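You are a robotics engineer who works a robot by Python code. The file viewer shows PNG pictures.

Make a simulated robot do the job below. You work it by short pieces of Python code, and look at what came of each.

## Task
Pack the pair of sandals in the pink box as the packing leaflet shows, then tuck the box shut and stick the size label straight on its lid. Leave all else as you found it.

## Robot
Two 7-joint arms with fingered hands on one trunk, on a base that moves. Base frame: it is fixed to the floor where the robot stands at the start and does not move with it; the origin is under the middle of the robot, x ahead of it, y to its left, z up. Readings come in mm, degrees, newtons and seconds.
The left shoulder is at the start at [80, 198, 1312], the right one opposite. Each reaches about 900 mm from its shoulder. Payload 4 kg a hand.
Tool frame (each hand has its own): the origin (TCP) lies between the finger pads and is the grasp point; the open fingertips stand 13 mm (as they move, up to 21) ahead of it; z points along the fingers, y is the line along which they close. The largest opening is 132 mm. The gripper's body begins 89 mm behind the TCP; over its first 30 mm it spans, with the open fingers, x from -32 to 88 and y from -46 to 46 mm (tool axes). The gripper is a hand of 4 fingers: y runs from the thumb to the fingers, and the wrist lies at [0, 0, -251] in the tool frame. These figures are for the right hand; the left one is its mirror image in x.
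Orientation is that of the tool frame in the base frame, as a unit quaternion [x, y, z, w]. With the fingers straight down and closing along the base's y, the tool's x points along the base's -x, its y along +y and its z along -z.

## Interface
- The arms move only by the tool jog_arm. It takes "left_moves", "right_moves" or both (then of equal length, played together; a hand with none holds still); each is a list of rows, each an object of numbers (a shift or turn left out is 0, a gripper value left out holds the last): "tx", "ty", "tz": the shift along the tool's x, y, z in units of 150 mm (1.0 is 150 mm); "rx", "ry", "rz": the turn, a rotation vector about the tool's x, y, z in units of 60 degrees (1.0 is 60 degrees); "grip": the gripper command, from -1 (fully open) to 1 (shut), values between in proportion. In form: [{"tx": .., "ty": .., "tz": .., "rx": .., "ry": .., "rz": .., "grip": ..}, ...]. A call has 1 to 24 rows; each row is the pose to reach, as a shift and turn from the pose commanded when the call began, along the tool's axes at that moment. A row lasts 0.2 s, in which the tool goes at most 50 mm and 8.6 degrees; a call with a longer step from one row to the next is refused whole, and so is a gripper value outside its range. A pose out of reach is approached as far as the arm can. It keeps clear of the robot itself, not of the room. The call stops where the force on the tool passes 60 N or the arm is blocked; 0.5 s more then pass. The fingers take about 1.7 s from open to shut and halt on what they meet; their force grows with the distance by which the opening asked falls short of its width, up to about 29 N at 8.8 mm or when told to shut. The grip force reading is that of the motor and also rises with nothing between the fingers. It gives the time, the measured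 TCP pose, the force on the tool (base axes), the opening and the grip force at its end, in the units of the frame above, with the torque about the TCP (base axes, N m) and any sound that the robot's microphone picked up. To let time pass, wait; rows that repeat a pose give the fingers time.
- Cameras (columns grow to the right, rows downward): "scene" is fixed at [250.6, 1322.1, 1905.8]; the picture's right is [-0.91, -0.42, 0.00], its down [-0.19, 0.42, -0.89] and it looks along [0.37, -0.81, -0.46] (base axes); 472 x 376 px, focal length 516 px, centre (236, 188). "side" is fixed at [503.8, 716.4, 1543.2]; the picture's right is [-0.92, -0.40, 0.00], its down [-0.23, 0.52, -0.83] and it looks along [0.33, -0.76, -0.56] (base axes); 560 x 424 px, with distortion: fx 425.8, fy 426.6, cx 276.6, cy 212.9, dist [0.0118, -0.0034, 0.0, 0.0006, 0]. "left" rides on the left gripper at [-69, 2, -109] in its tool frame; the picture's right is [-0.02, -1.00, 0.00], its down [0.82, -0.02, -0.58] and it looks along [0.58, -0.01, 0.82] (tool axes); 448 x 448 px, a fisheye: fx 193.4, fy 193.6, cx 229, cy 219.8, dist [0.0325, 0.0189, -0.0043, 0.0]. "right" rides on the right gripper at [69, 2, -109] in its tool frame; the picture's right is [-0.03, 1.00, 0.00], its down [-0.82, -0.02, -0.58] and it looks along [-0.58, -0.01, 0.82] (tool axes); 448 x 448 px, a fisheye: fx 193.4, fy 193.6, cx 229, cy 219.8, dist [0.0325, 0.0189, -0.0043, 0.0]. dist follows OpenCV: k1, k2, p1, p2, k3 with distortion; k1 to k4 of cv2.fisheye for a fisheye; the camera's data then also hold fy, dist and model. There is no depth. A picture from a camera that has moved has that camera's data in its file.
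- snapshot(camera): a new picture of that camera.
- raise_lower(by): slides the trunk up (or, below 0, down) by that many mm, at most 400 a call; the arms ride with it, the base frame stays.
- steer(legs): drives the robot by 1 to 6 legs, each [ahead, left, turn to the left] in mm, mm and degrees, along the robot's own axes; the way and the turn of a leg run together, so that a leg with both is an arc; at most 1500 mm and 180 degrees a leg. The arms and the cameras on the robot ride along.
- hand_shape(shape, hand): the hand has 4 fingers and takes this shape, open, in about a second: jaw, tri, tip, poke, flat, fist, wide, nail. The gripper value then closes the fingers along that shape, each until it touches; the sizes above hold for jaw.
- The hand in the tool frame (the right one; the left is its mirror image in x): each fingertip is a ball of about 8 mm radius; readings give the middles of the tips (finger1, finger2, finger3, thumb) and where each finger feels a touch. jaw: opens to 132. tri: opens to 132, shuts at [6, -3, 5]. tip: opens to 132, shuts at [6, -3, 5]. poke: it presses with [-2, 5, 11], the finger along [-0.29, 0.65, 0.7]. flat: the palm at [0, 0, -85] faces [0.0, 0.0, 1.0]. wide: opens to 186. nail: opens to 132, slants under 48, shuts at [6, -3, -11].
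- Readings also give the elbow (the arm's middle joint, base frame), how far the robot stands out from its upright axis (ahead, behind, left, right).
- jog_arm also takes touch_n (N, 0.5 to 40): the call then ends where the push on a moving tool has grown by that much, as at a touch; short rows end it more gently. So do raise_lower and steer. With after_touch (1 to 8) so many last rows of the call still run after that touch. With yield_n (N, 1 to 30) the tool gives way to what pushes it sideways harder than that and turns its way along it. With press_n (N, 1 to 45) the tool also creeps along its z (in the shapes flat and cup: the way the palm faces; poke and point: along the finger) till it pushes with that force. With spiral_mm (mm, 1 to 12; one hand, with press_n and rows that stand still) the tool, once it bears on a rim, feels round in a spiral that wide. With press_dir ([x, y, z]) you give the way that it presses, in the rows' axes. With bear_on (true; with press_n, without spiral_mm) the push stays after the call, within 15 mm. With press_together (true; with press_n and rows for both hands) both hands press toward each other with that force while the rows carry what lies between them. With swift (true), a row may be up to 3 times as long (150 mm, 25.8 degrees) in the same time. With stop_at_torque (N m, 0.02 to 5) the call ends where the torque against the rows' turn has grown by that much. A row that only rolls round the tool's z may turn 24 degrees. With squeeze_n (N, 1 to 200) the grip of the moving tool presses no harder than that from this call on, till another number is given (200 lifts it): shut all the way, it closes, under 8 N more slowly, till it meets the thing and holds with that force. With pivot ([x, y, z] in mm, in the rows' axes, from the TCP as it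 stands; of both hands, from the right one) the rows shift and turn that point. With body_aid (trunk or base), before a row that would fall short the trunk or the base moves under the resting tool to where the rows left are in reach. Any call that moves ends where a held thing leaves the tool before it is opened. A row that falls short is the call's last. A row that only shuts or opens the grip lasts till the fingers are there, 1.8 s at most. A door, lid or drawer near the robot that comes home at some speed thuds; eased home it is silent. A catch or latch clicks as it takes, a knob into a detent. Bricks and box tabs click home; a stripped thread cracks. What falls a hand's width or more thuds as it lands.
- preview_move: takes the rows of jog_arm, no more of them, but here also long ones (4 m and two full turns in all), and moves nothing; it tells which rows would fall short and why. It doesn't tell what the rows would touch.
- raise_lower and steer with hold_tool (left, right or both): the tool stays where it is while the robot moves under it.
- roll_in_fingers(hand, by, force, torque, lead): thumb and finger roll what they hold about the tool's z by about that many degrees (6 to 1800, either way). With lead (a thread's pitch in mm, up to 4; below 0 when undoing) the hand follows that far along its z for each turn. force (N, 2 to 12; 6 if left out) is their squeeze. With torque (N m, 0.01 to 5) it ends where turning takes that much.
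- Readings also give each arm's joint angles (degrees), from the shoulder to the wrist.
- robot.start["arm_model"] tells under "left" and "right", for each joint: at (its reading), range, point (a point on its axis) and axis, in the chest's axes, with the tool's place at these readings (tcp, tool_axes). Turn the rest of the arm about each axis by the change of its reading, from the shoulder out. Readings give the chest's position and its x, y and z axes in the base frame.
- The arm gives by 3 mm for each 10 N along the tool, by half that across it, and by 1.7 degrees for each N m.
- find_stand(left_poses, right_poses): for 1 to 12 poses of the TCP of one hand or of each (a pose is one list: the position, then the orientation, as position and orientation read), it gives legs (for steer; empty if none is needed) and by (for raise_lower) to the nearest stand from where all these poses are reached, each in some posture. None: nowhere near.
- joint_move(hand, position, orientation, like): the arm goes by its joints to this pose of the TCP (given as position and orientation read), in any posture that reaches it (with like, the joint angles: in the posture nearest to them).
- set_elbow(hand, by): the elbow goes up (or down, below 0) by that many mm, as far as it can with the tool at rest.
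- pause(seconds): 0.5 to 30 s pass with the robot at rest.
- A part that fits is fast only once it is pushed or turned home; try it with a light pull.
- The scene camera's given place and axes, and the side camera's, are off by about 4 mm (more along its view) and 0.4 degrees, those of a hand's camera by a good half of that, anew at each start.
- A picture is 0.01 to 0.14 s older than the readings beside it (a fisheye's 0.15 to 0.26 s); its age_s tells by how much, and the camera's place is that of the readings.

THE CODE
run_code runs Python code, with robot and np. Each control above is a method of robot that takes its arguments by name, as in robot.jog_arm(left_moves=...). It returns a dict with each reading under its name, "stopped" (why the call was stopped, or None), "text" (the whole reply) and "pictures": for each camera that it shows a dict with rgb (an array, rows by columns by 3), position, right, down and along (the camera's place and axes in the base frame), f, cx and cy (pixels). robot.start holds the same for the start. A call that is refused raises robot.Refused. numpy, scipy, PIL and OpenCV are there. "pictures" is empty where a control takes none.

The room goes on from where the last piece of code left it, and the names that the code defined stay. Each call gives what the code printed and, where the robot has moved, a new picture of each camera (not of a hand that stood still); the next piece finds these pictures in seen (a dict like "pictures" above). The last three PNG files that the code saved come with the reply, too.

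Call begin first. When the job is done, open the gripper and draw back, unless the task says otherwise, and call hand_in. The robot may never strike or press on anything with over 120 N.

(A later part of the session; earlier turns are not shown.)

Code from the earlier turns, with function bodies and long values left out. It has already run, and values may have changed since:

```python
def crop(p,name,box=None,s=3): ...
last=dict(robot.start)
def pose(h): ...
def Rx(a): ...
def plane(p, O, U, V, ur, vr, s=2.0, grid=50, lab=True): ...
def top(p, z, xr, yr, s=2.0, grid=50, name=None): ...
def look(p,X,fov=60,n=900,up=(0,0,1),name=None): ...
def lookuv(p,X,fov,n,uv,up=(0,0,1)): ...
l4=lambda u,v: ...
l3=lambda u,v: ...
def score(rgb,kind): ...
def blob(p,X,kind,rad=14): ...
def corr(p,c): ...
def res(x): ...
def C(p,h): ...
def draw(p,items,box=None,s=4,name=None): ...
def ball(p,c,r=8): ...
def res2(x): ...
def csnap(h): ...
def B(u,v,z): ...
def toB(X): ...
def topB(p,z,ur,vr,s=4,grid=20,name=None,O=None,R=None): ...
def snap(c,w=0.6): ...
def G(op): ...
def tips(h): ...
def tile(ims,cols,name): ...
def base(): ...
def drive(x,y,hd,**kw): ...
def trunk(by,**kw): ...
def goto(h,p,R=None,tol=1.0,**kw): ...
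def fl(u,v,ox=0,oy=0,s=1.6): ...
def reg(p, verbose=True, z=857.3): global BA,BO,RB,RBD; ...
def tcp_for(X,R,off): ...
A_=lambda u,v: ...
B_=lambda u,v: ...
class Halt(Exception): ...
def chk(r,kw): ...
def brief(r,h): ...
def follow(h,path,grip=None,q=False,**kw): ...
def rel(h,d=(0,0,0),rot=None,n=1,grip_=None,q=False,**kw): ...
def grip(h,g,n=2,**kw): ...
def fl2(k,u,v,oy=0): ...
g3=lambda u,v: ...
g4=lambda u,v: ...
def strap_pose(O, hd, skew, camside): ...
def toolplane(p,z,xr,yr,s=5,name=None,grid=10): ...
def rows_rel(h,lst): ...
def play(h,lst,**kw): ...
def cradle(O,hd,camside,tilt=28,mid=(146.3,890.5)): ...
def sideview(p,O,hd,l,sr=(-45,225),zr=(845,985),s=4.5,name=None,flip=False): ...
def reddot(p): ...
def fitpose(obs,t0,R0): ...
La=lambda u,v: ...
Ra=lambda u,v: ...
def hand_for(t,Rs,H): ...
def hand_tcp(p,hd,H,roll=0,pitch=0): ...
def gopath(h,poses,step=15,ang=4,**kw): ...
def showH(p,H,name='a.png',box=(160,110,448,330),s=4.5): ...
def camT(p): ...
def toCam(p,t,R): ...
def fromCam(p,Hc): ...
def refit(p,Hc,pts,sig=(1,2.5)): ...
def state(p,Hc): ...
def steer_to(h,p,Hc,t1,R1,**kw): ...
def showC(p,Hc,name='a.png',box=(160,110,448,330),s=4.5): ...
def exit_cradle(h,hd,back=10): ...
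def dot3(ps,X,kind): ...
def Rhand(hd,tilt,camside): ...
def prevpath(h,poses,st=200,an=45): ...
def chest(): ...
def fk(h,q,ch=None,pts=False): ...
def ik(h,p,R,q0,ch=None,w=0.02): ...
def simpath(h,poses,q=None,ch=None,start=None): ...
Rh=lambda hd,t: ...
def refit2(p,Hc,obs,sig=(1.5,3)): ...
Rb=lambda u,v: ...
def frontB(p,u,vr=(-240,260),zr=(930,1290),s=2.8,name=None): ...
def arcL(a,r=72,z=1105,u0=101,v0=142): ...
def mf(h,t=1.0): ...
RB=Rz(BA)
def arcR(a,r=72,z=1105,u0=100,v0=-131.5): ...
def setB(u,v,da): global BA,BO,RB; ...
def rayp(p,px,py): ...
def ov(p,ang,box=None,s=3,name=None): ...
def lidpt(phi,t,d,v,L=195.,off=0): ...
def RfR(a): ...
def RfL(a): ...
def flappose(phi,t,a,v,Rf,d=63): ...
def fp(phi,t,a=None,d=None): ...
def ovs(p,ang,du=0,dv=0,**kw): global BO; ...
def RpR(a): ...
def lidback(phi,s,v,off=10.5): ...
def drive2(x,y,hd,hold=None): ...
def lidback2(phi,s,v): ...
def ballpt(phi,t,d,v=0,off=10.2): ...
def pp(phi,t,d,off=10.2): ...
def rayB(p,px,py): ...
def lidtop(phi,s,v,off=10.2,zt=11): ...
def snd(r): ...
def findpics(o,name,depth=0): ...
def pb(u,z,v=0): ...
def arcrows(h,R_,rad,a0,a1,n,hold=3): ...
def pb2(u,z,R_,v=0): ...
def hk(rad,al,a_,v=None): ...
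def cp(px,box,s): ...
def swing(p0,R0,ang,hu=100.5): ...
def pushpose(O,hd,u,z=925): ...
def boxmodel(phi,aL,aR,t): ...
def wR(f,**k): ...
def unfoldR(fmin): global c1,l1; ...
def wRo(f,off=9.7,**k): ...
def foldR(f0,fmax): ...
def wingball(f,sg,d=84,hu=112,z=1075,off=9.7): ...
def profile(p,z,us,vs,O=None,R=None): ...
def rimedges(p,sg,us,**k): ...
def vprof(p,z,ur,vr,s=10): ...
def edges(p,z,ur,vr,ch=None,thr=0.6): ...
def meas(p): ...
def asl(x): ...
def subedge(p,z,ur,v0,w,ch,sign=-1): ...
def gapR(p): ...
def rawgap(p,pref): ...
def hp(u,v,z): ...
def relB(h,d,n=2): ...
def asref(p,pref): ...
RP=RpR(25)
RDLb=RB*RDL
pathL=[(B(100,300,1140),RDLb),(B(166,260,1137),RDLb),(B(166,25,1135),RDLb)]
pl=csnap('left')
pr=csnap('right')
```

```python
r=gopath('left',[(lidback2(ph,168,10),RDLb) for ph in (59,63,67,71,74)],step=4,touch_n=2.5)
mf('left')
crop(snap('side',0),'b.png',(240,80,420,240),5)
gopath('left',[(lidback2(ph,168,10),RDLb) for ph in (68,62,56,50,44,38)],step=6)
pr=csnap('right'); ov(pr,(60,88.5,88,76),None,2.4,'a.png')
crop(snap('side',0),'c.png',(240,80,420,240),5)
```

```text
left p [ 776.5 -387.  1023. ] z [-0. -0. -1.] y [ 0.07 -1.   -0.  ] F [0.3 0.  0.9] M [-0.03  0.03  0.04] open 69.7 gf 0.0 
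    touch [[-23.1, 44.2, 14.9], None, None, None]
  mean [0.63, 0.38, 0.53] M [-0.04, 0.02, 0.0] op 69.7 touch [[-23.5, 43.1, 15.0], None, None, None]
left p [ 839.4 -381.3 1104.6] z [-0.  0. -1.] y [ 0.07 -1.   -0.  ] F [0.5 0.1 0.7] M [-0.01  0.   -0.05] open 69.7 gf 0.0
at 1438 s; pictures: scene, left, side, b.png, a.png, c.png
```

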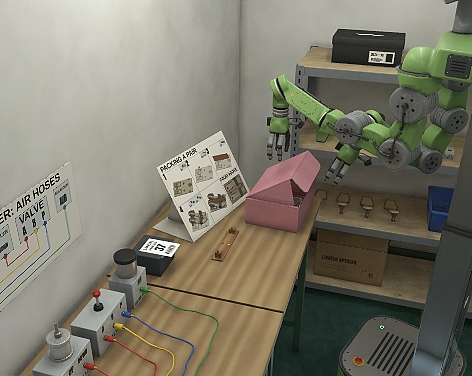

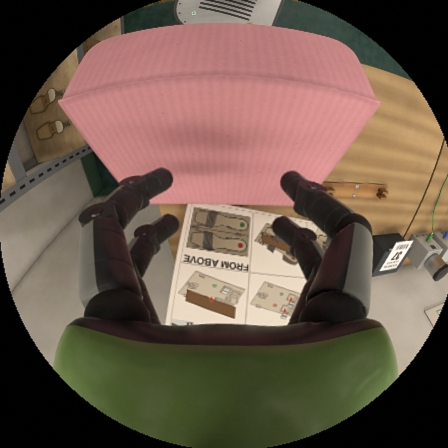

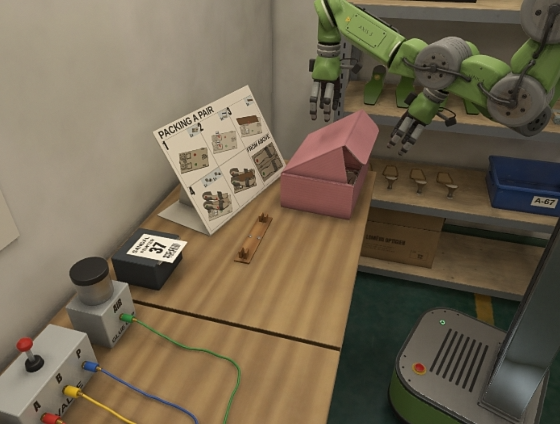

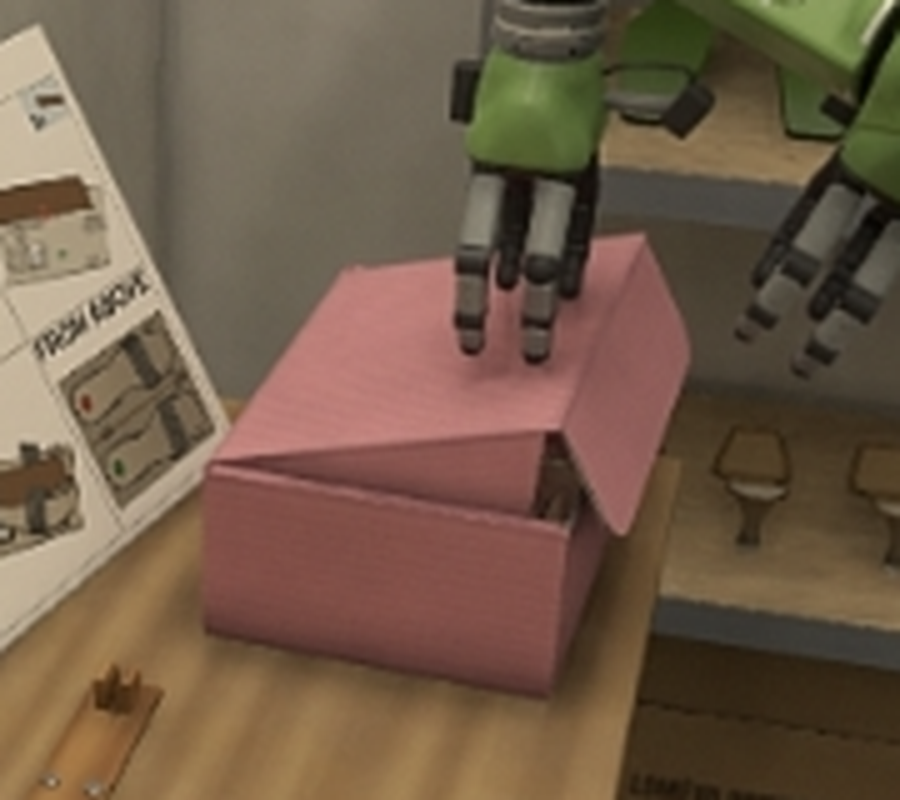

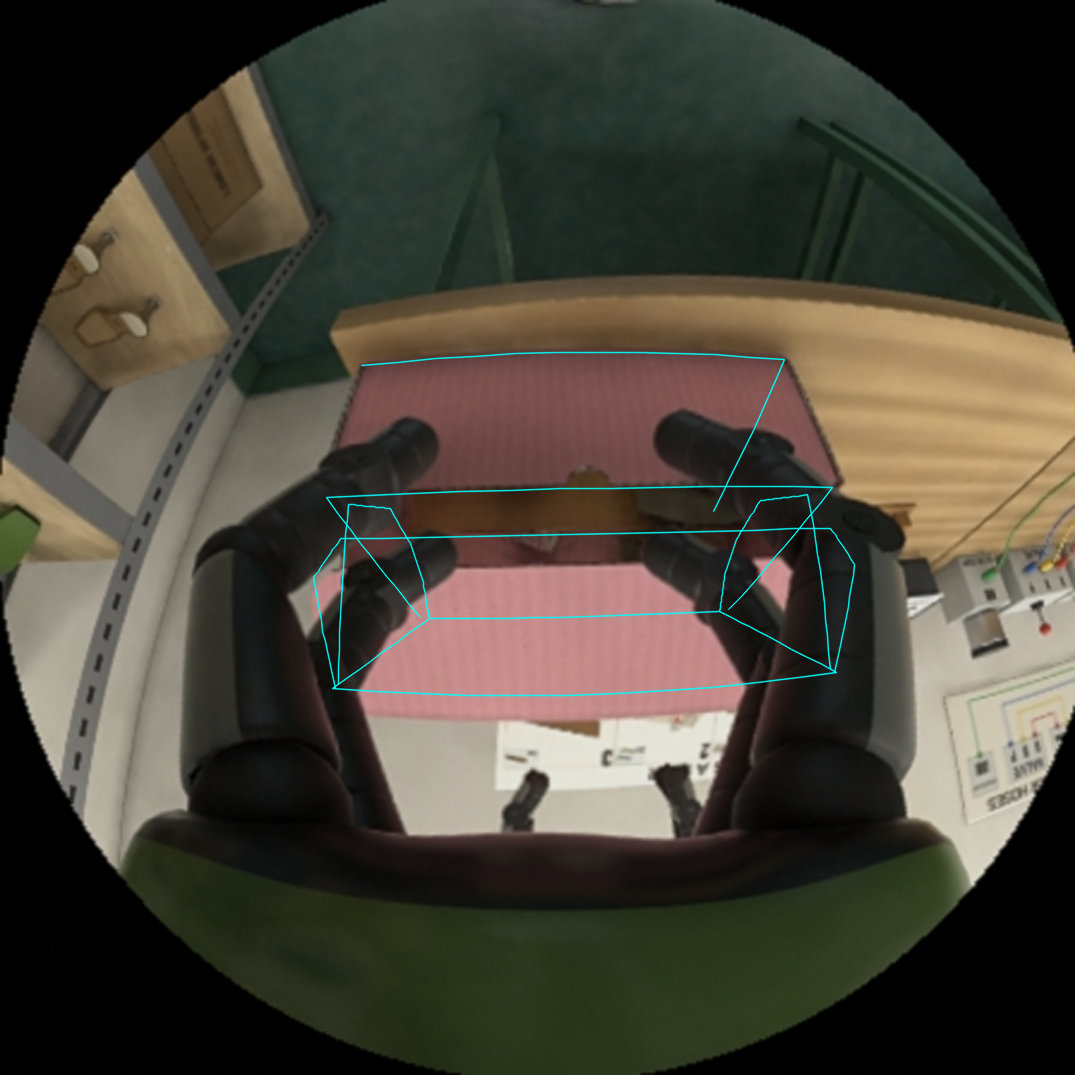

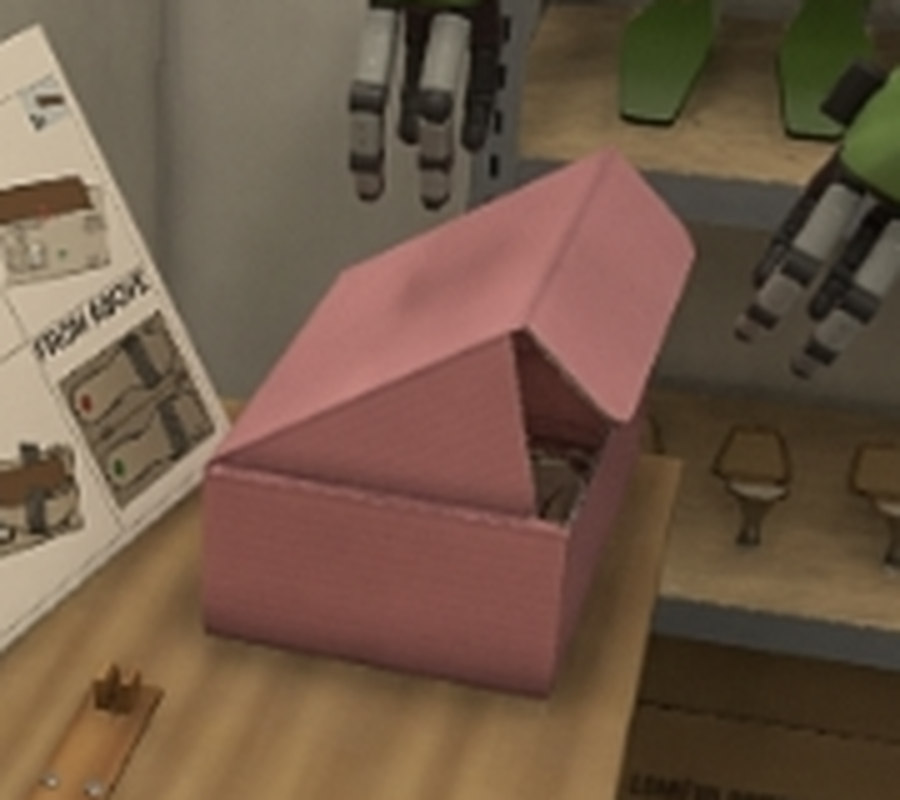

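```python
gopath('left',[(lidback2(ph,168,10),RDLb) for ph in (44,50,56,62,68,72)],step=6)
r=gopath('left',[(lidback2(ph,168,10),RDLb) for ph in (75,77.5)],step=3,touch_n=2.5)
mf('left',0.6)
gopath('left',[(lidback2(ph,168,10),RDLb) for ph in (72,66,60,54,48,42)],step=6)
pr=csnap('right'); ov(pr,(60,88.5,88,76),None,2.4,'a.png')
pathB=[(B(90,8,1090),RDLb),(B(147,5,1020),RDLb),(B(147,5,938),RDLb)]
prevpath('left',pathB)
```

```text
left p [ 779.4 -386.3 1030.3] z [ 0.  0. -1.] y [ 0.08 -1.    0.  ] F [0.1 0.  1.3] M [-0.04  0.04  0.  ] open 69.8 gf 0.0 
    touch [[-22.4, 44.2, 15.1], None, None, None]
left p [ 773.6 -388.2 1013.8] z [-0. -0. -1.] y [ 0.07 -1.    0.  ] F [0.3 0.1 0.9] M [-0.07  0.   -0.02] open 70.2 gf 0.1 
    touch [[-23.1, 44.0, 14.1], None, None, None]
  mean [-0.24, -0.16, 0.83] M [-0.05, 0.03, 0.01] op 70.0 touch [[-22.9, 45.3, 15.0], None, None, None]
left p [ 829.6 -381.5 1097. ] z [ 0.  0. -1.] y [ 0.07 -1.   -0.  ] F [-0.4  0.2 -0.4] M [-0.01  0.01 -0.01] open 70.0 gf 0.0 
[1, 2, 3] every row is in reach
at 1449 s; pictures: scene, left, side, a.png
```

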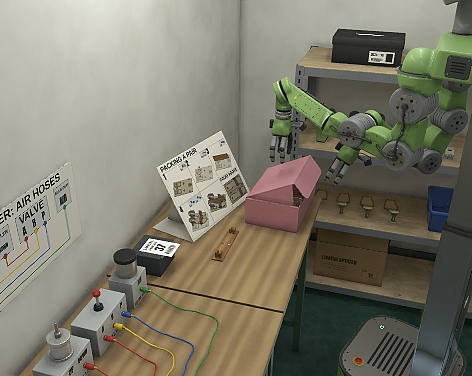

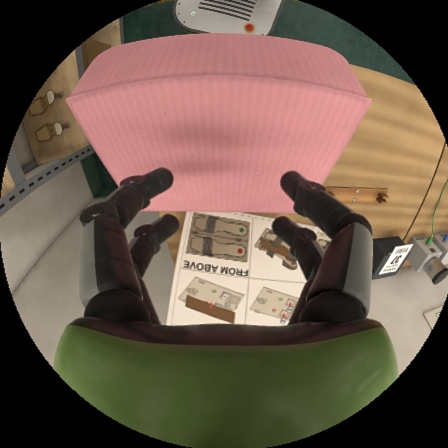

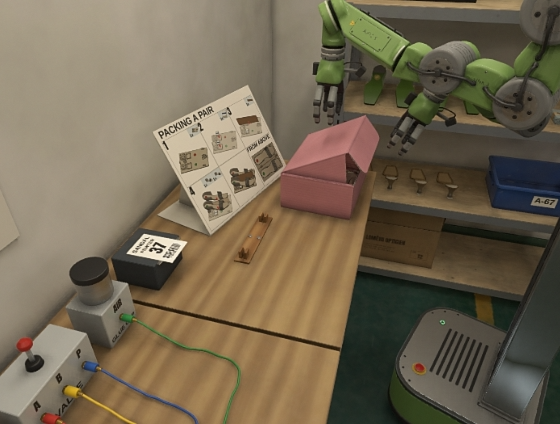

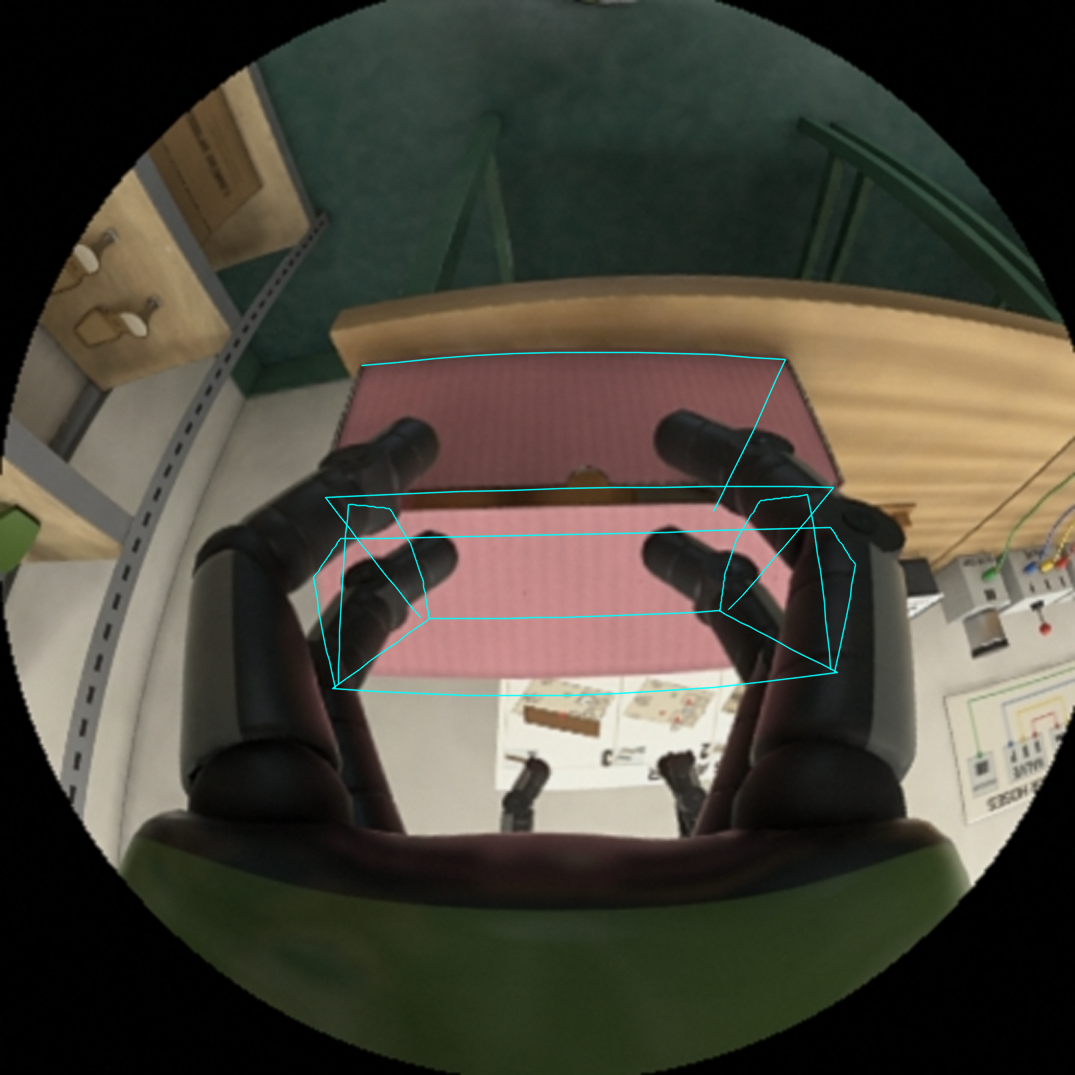

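```python
gopath('left',pathB[:2],step=15,grip=G(110))
gopath('left',pathB[2:],step=8,touch_n=3)
pl=csnap('left'); ov(pl,(62.7,88.5,88,76),None,2.4,'a.png')
gopath('left',[(B(136,5,938),RDLb)],step=3,touch_n=2)
mf('left',0.6)
for k in range(7):
    relB('left',[-1.2,0,0]); r=mf('left',0.6)
    if r.get('left_touch') or r['left_mean force'][0]>1.0: break
print(toB(pose('left')[0]))
```

```text
left p [ 967.5 -376.9 1021.5] z [-0. -0. -1.] y [ 0.07 -1.   -0.  ] F [ 0.6 -0.3 -0.1] M [ 0.01  0.06 -0.04] open 109.3 gf 0.1 
left p [ 967.5 -380.3  937. ] z [-0. -0. -1.] y [ 0.07 -1.   -0.  ] F [-0.1  0.1 -0.5] M [ 0.02  0.   -0.01] open 109.3 gf 0.0 
left p [ 956.3 -375.7  938.9] z [-0. -0. -1.] y [ 0.07 -1.   -0.  ] F [-0.8 -0.1 -0.5] M [0.01 0.   0.01] open 109.3 gf 0.0 
  mean [-0.11, 0.13, -0.2] M [0.0, 0.0, -0.02] op 109.3 touch None
  mean [-0.01, -0.09, -0.24] M [0.04, -0.02, 0.0] op 109.3 touch None
  mean [0.13, 0.21, 0.04] M [0.01, 0.03, 0.02] op 109.3 touch None
  mean [0.0, 0.34, 0.23] M [0.04, 0.0, -0.01] op 109.3 touch None
  mean [0.16, 0.02, 0.1] M [0.02, -0.01, 0.03] op 109.3 touch None
  mean [2.62, 0.08, -0.27] M [0.06, 0.03, 0.07] op 109.4 touch [[-25.8, 65.7, -17.7], None, None, [-26.5, -64.5, -18.0]]
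[129.65   6.67 941.3 ]
at 1466 s; pictures: scene, left, side, a.png
```

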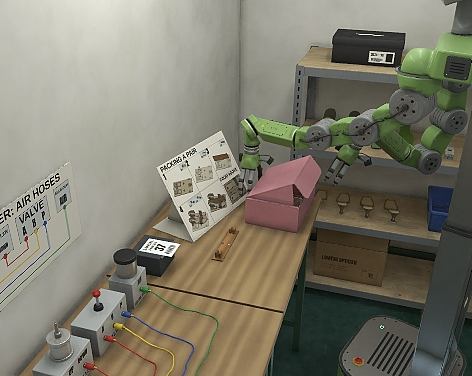

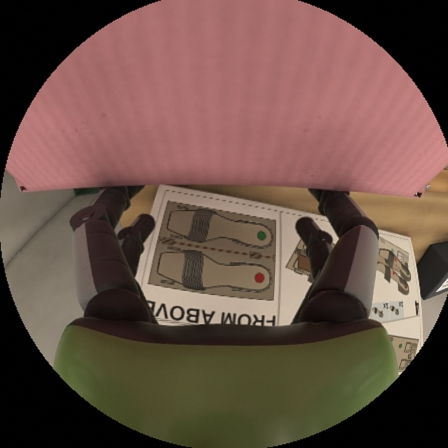

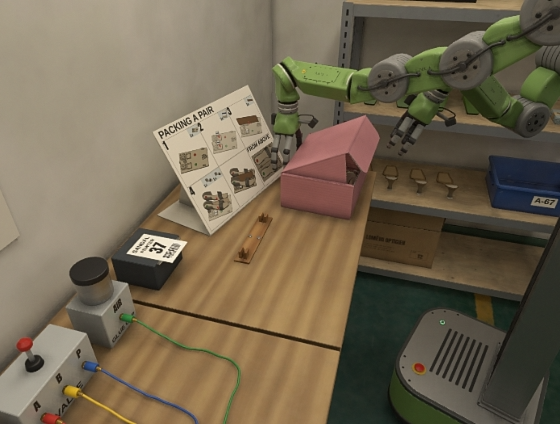

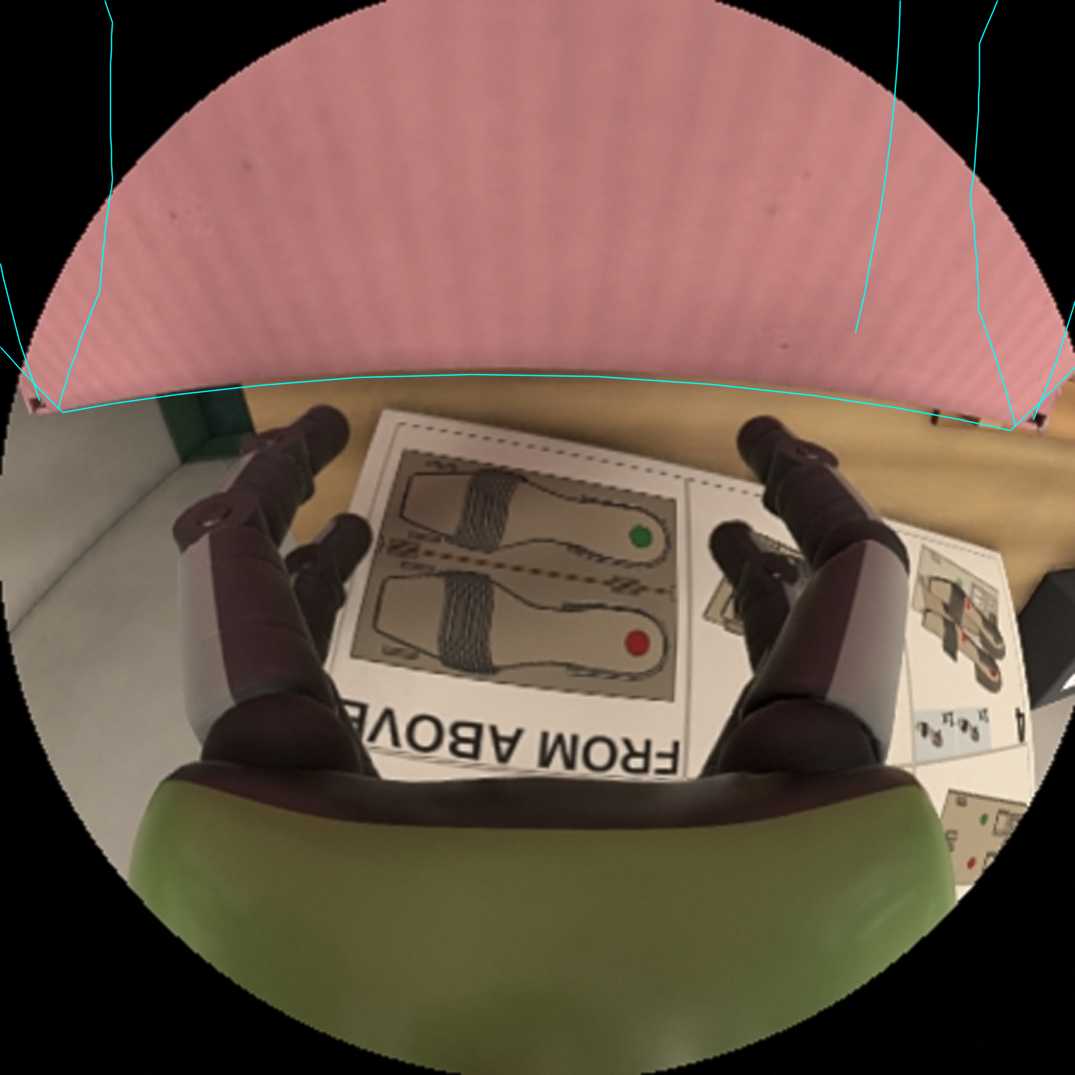

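```python
relB('left',[0.4,0,0])
DU=3.0
def ppx(phi,t,d,off=10.2):
    p,R=pp(phi,t,d,off); return (p+RB.apply([DU,0,0]),R)
gopath('right',[ppx(62.7,77,55,30)],step=10)
gopath('right',[ppx(62.7,77,55,14)],step=4,touch_n=2)
pr=csnap('right'); 
HU=102.5
ov(pr,(62.7,88.5,88,77),None,2.4,'a.png')
gopath('right',[ppx(62.7,80,54.6),ppx(62.8,86,54)],step=2.5,touch_n=4)
mf('right',0.6)
crop(snap('side',0),'b.png',(260,80,420,240),6)
pr=csnap('right'); ov(pr,(62.8,88.5,88,86),None,2.4,'c.png')
```

```text
right p [ 671.  -402.9 1023.9] z [ 0.42  0.03 -0.91] y [-0.07  1.   -0.  ] F [ 0.1  0.6 -0.2] M [ 0.01 -0.04 -0.02] open 56.0 gf 0.1 
right p [ 685.3 -401.9 1015.1] z [ 0.42  0.03 -0.91] y [-0.07  1.    0.  ] F [-1.  -0.9  0.5] M [ 0.    0.01 -0.03] open 56.0 gf 0.1 
right p [ 694.2 -400.6 1007.6] z [ 0.42  0.03 -0.9 ] y [-0.07  1.    0.  ] F [-1.9  0.8  0.5] M [-0.03 -0.01 -0.05] open 55.8 gf 0.0 
    touch [None, None, [-23.9, -37.0, 15.5], None]
  mean [-1.82, -0.13, 0.46] M [0.02, 0.0, -0.03] op 55.8 touch [None, None, [-23.2, -37.0, 15.0], None]
at 1473 s; pictures: scene, right, side, a.png, b.png, c.png
```

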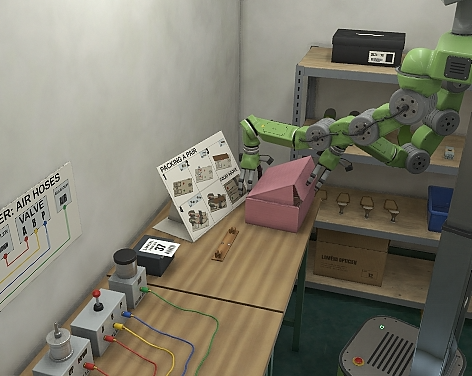

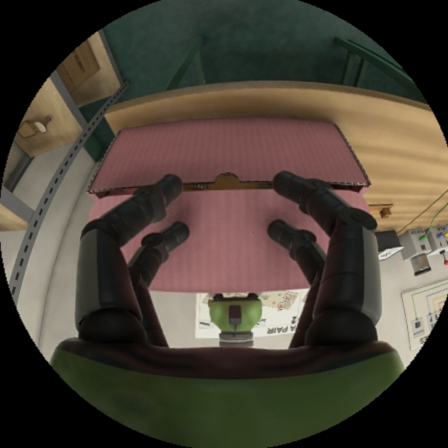

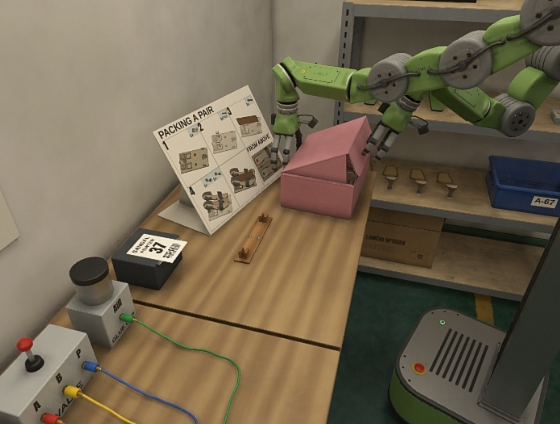

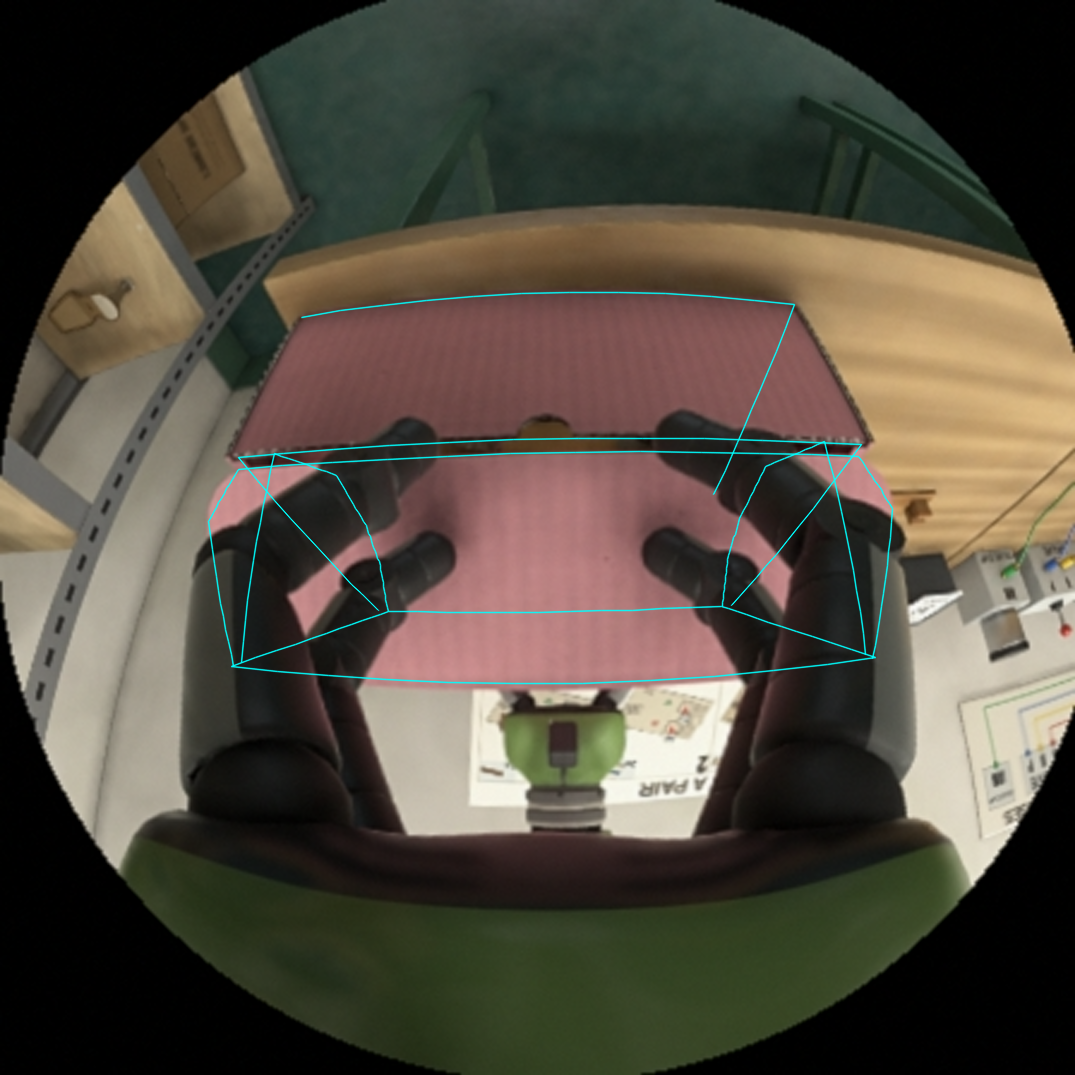

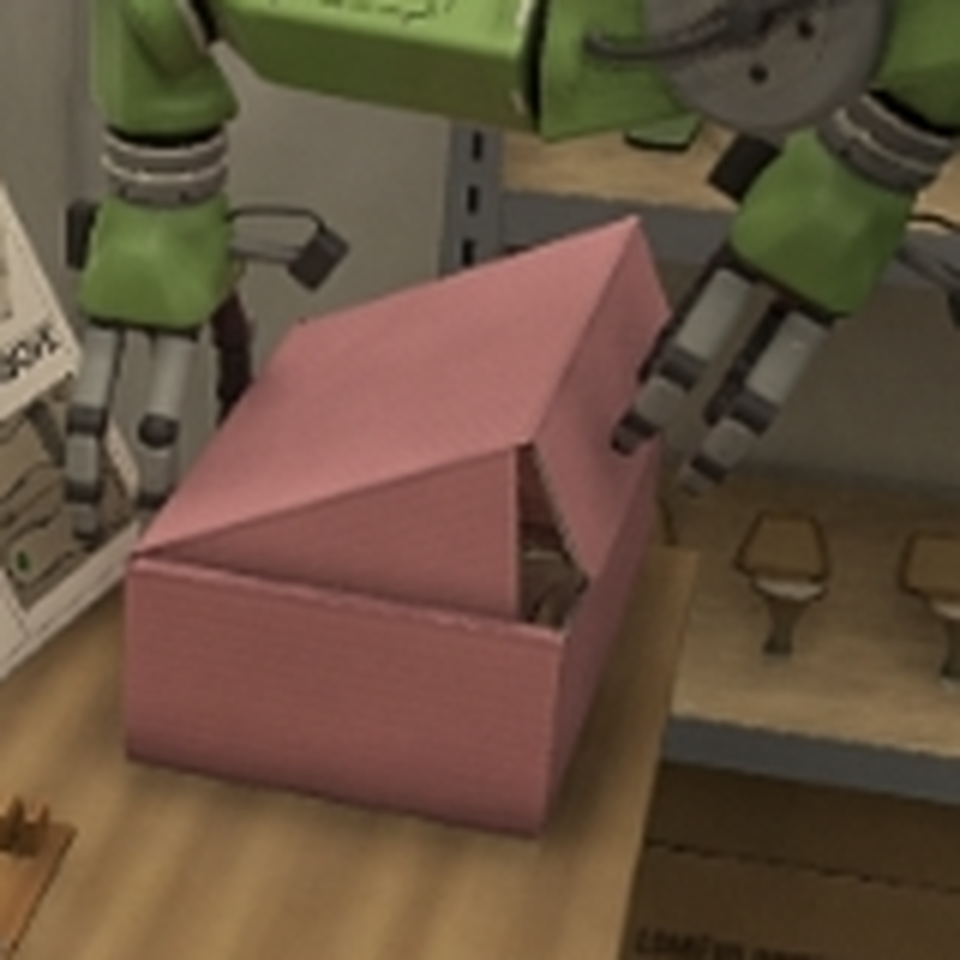

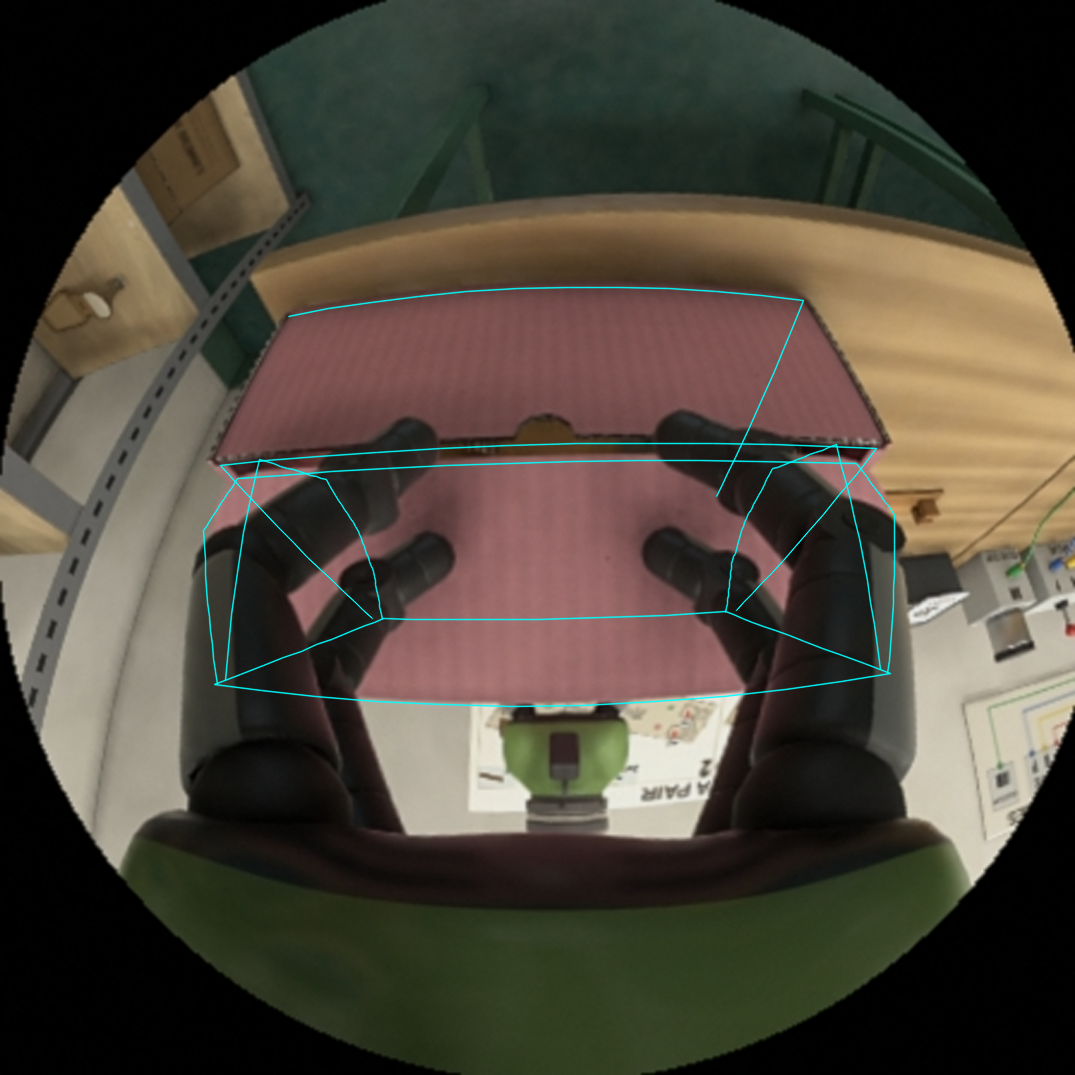

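```python
gopath('right',[ppx(62.7,92,53.2),ppx(62.7,98,52.3),ppx(62.8,103,51.5)],step=2.5,touch_n=4)
mf('right',0.6)
crop(snap('side',0),'b.png',(260,80,420,240),6)
pr=csnap('right'); ov(pr,(63.3,88.5,88,103),None,2.4,'c.png')
```

```text
right p [ 706.8 -402.2  999. ] z [ 0.42  0.02 -0.91] y [-0.07  1.   -0.01] F [-2.9  0.4  1.4] M [-0.02 -0.05  0.01] open 56.2 gf 0.1 
    touch [None, [-23.1, 36.9, 14.4], [-23.2, -35.8, 13.7], None]
  mean [-3.18, 0.58, 1.0] M [0.02, 0.01, 0.05] op 55.7 touch [None, [-23.0, 37.2, 14.9], [-22.8, -36.2, 15.4], None]
at 1476 s; pictures: scene, right, side, b.png, c.png
```

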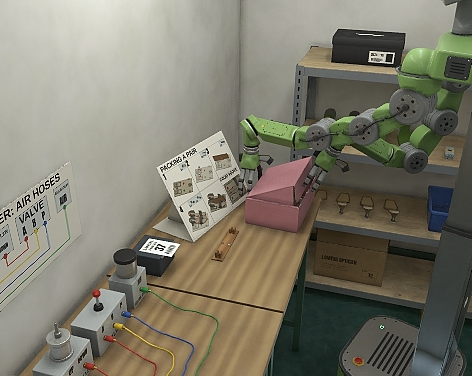

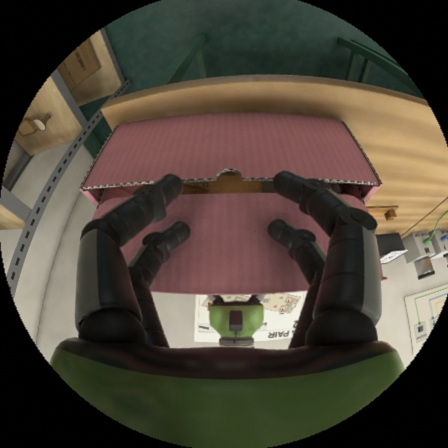

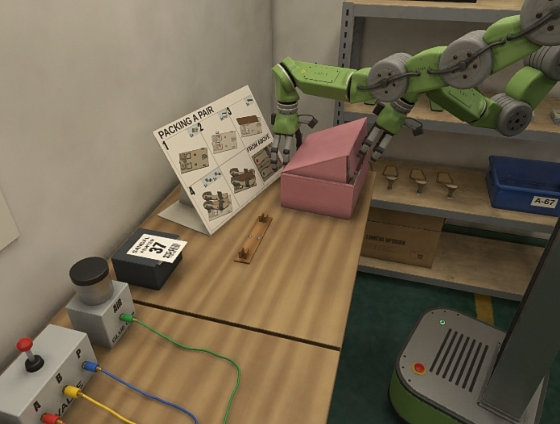

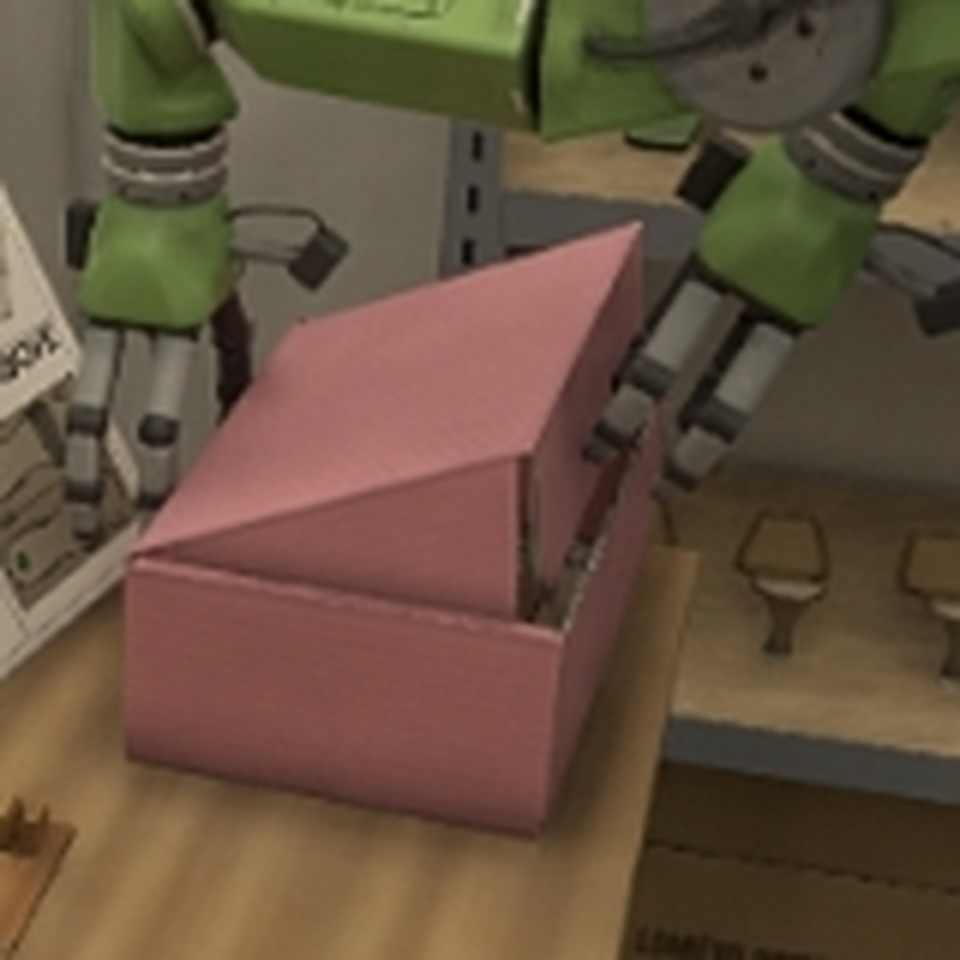

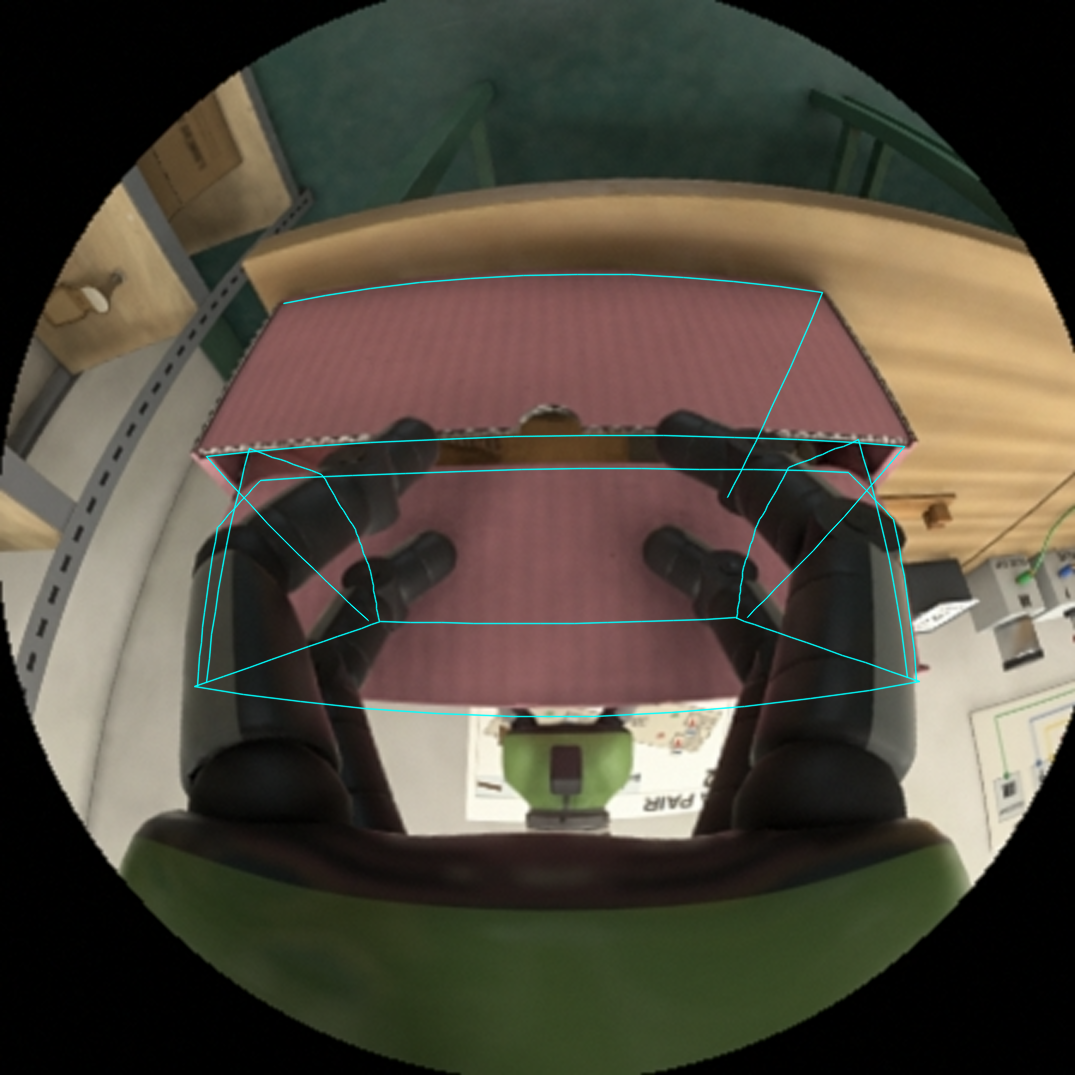

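```python
gopath('right',[ppx(66,103,51.5),ppx(70.5,102.5,51.5)],step=2.5,touch_n=4)
mf('right',0.6)
crop(snap('side',0),'b.png',(260,80,420,240),6)
pr=csnap('right'); ov(pr,(71,88.5,88,103),None,2.4,'c.png')
print(toB(pose('left')[0]),last['left_ft_force'])
```

```text
right p [ 705.  -402.4  973.8] z [ 0.42  0.03 -0.91] y [-0.07  1.    0.  ] F [-2.2  0.4  0. ] M [ 0.04 -0.01  0.07] open 56.6 gf 0.1 
    touch [None, [-22.1, 38.0, 15.3], [-22.7, -36.9, 14.8], None]
  mean [-2.59, -0.07, 0.37] M [-0.04, 0.0, 0.0] op 56.6 touch [None, [-22.7, 38.0, 14.5], [-23.7, -36.4, 15.0], None]
[129.77   6.96 939.5 ] [1.6, 0.9, 0.2]
at 1480 s; pictures: scene, right, side, b.png, c.png
```

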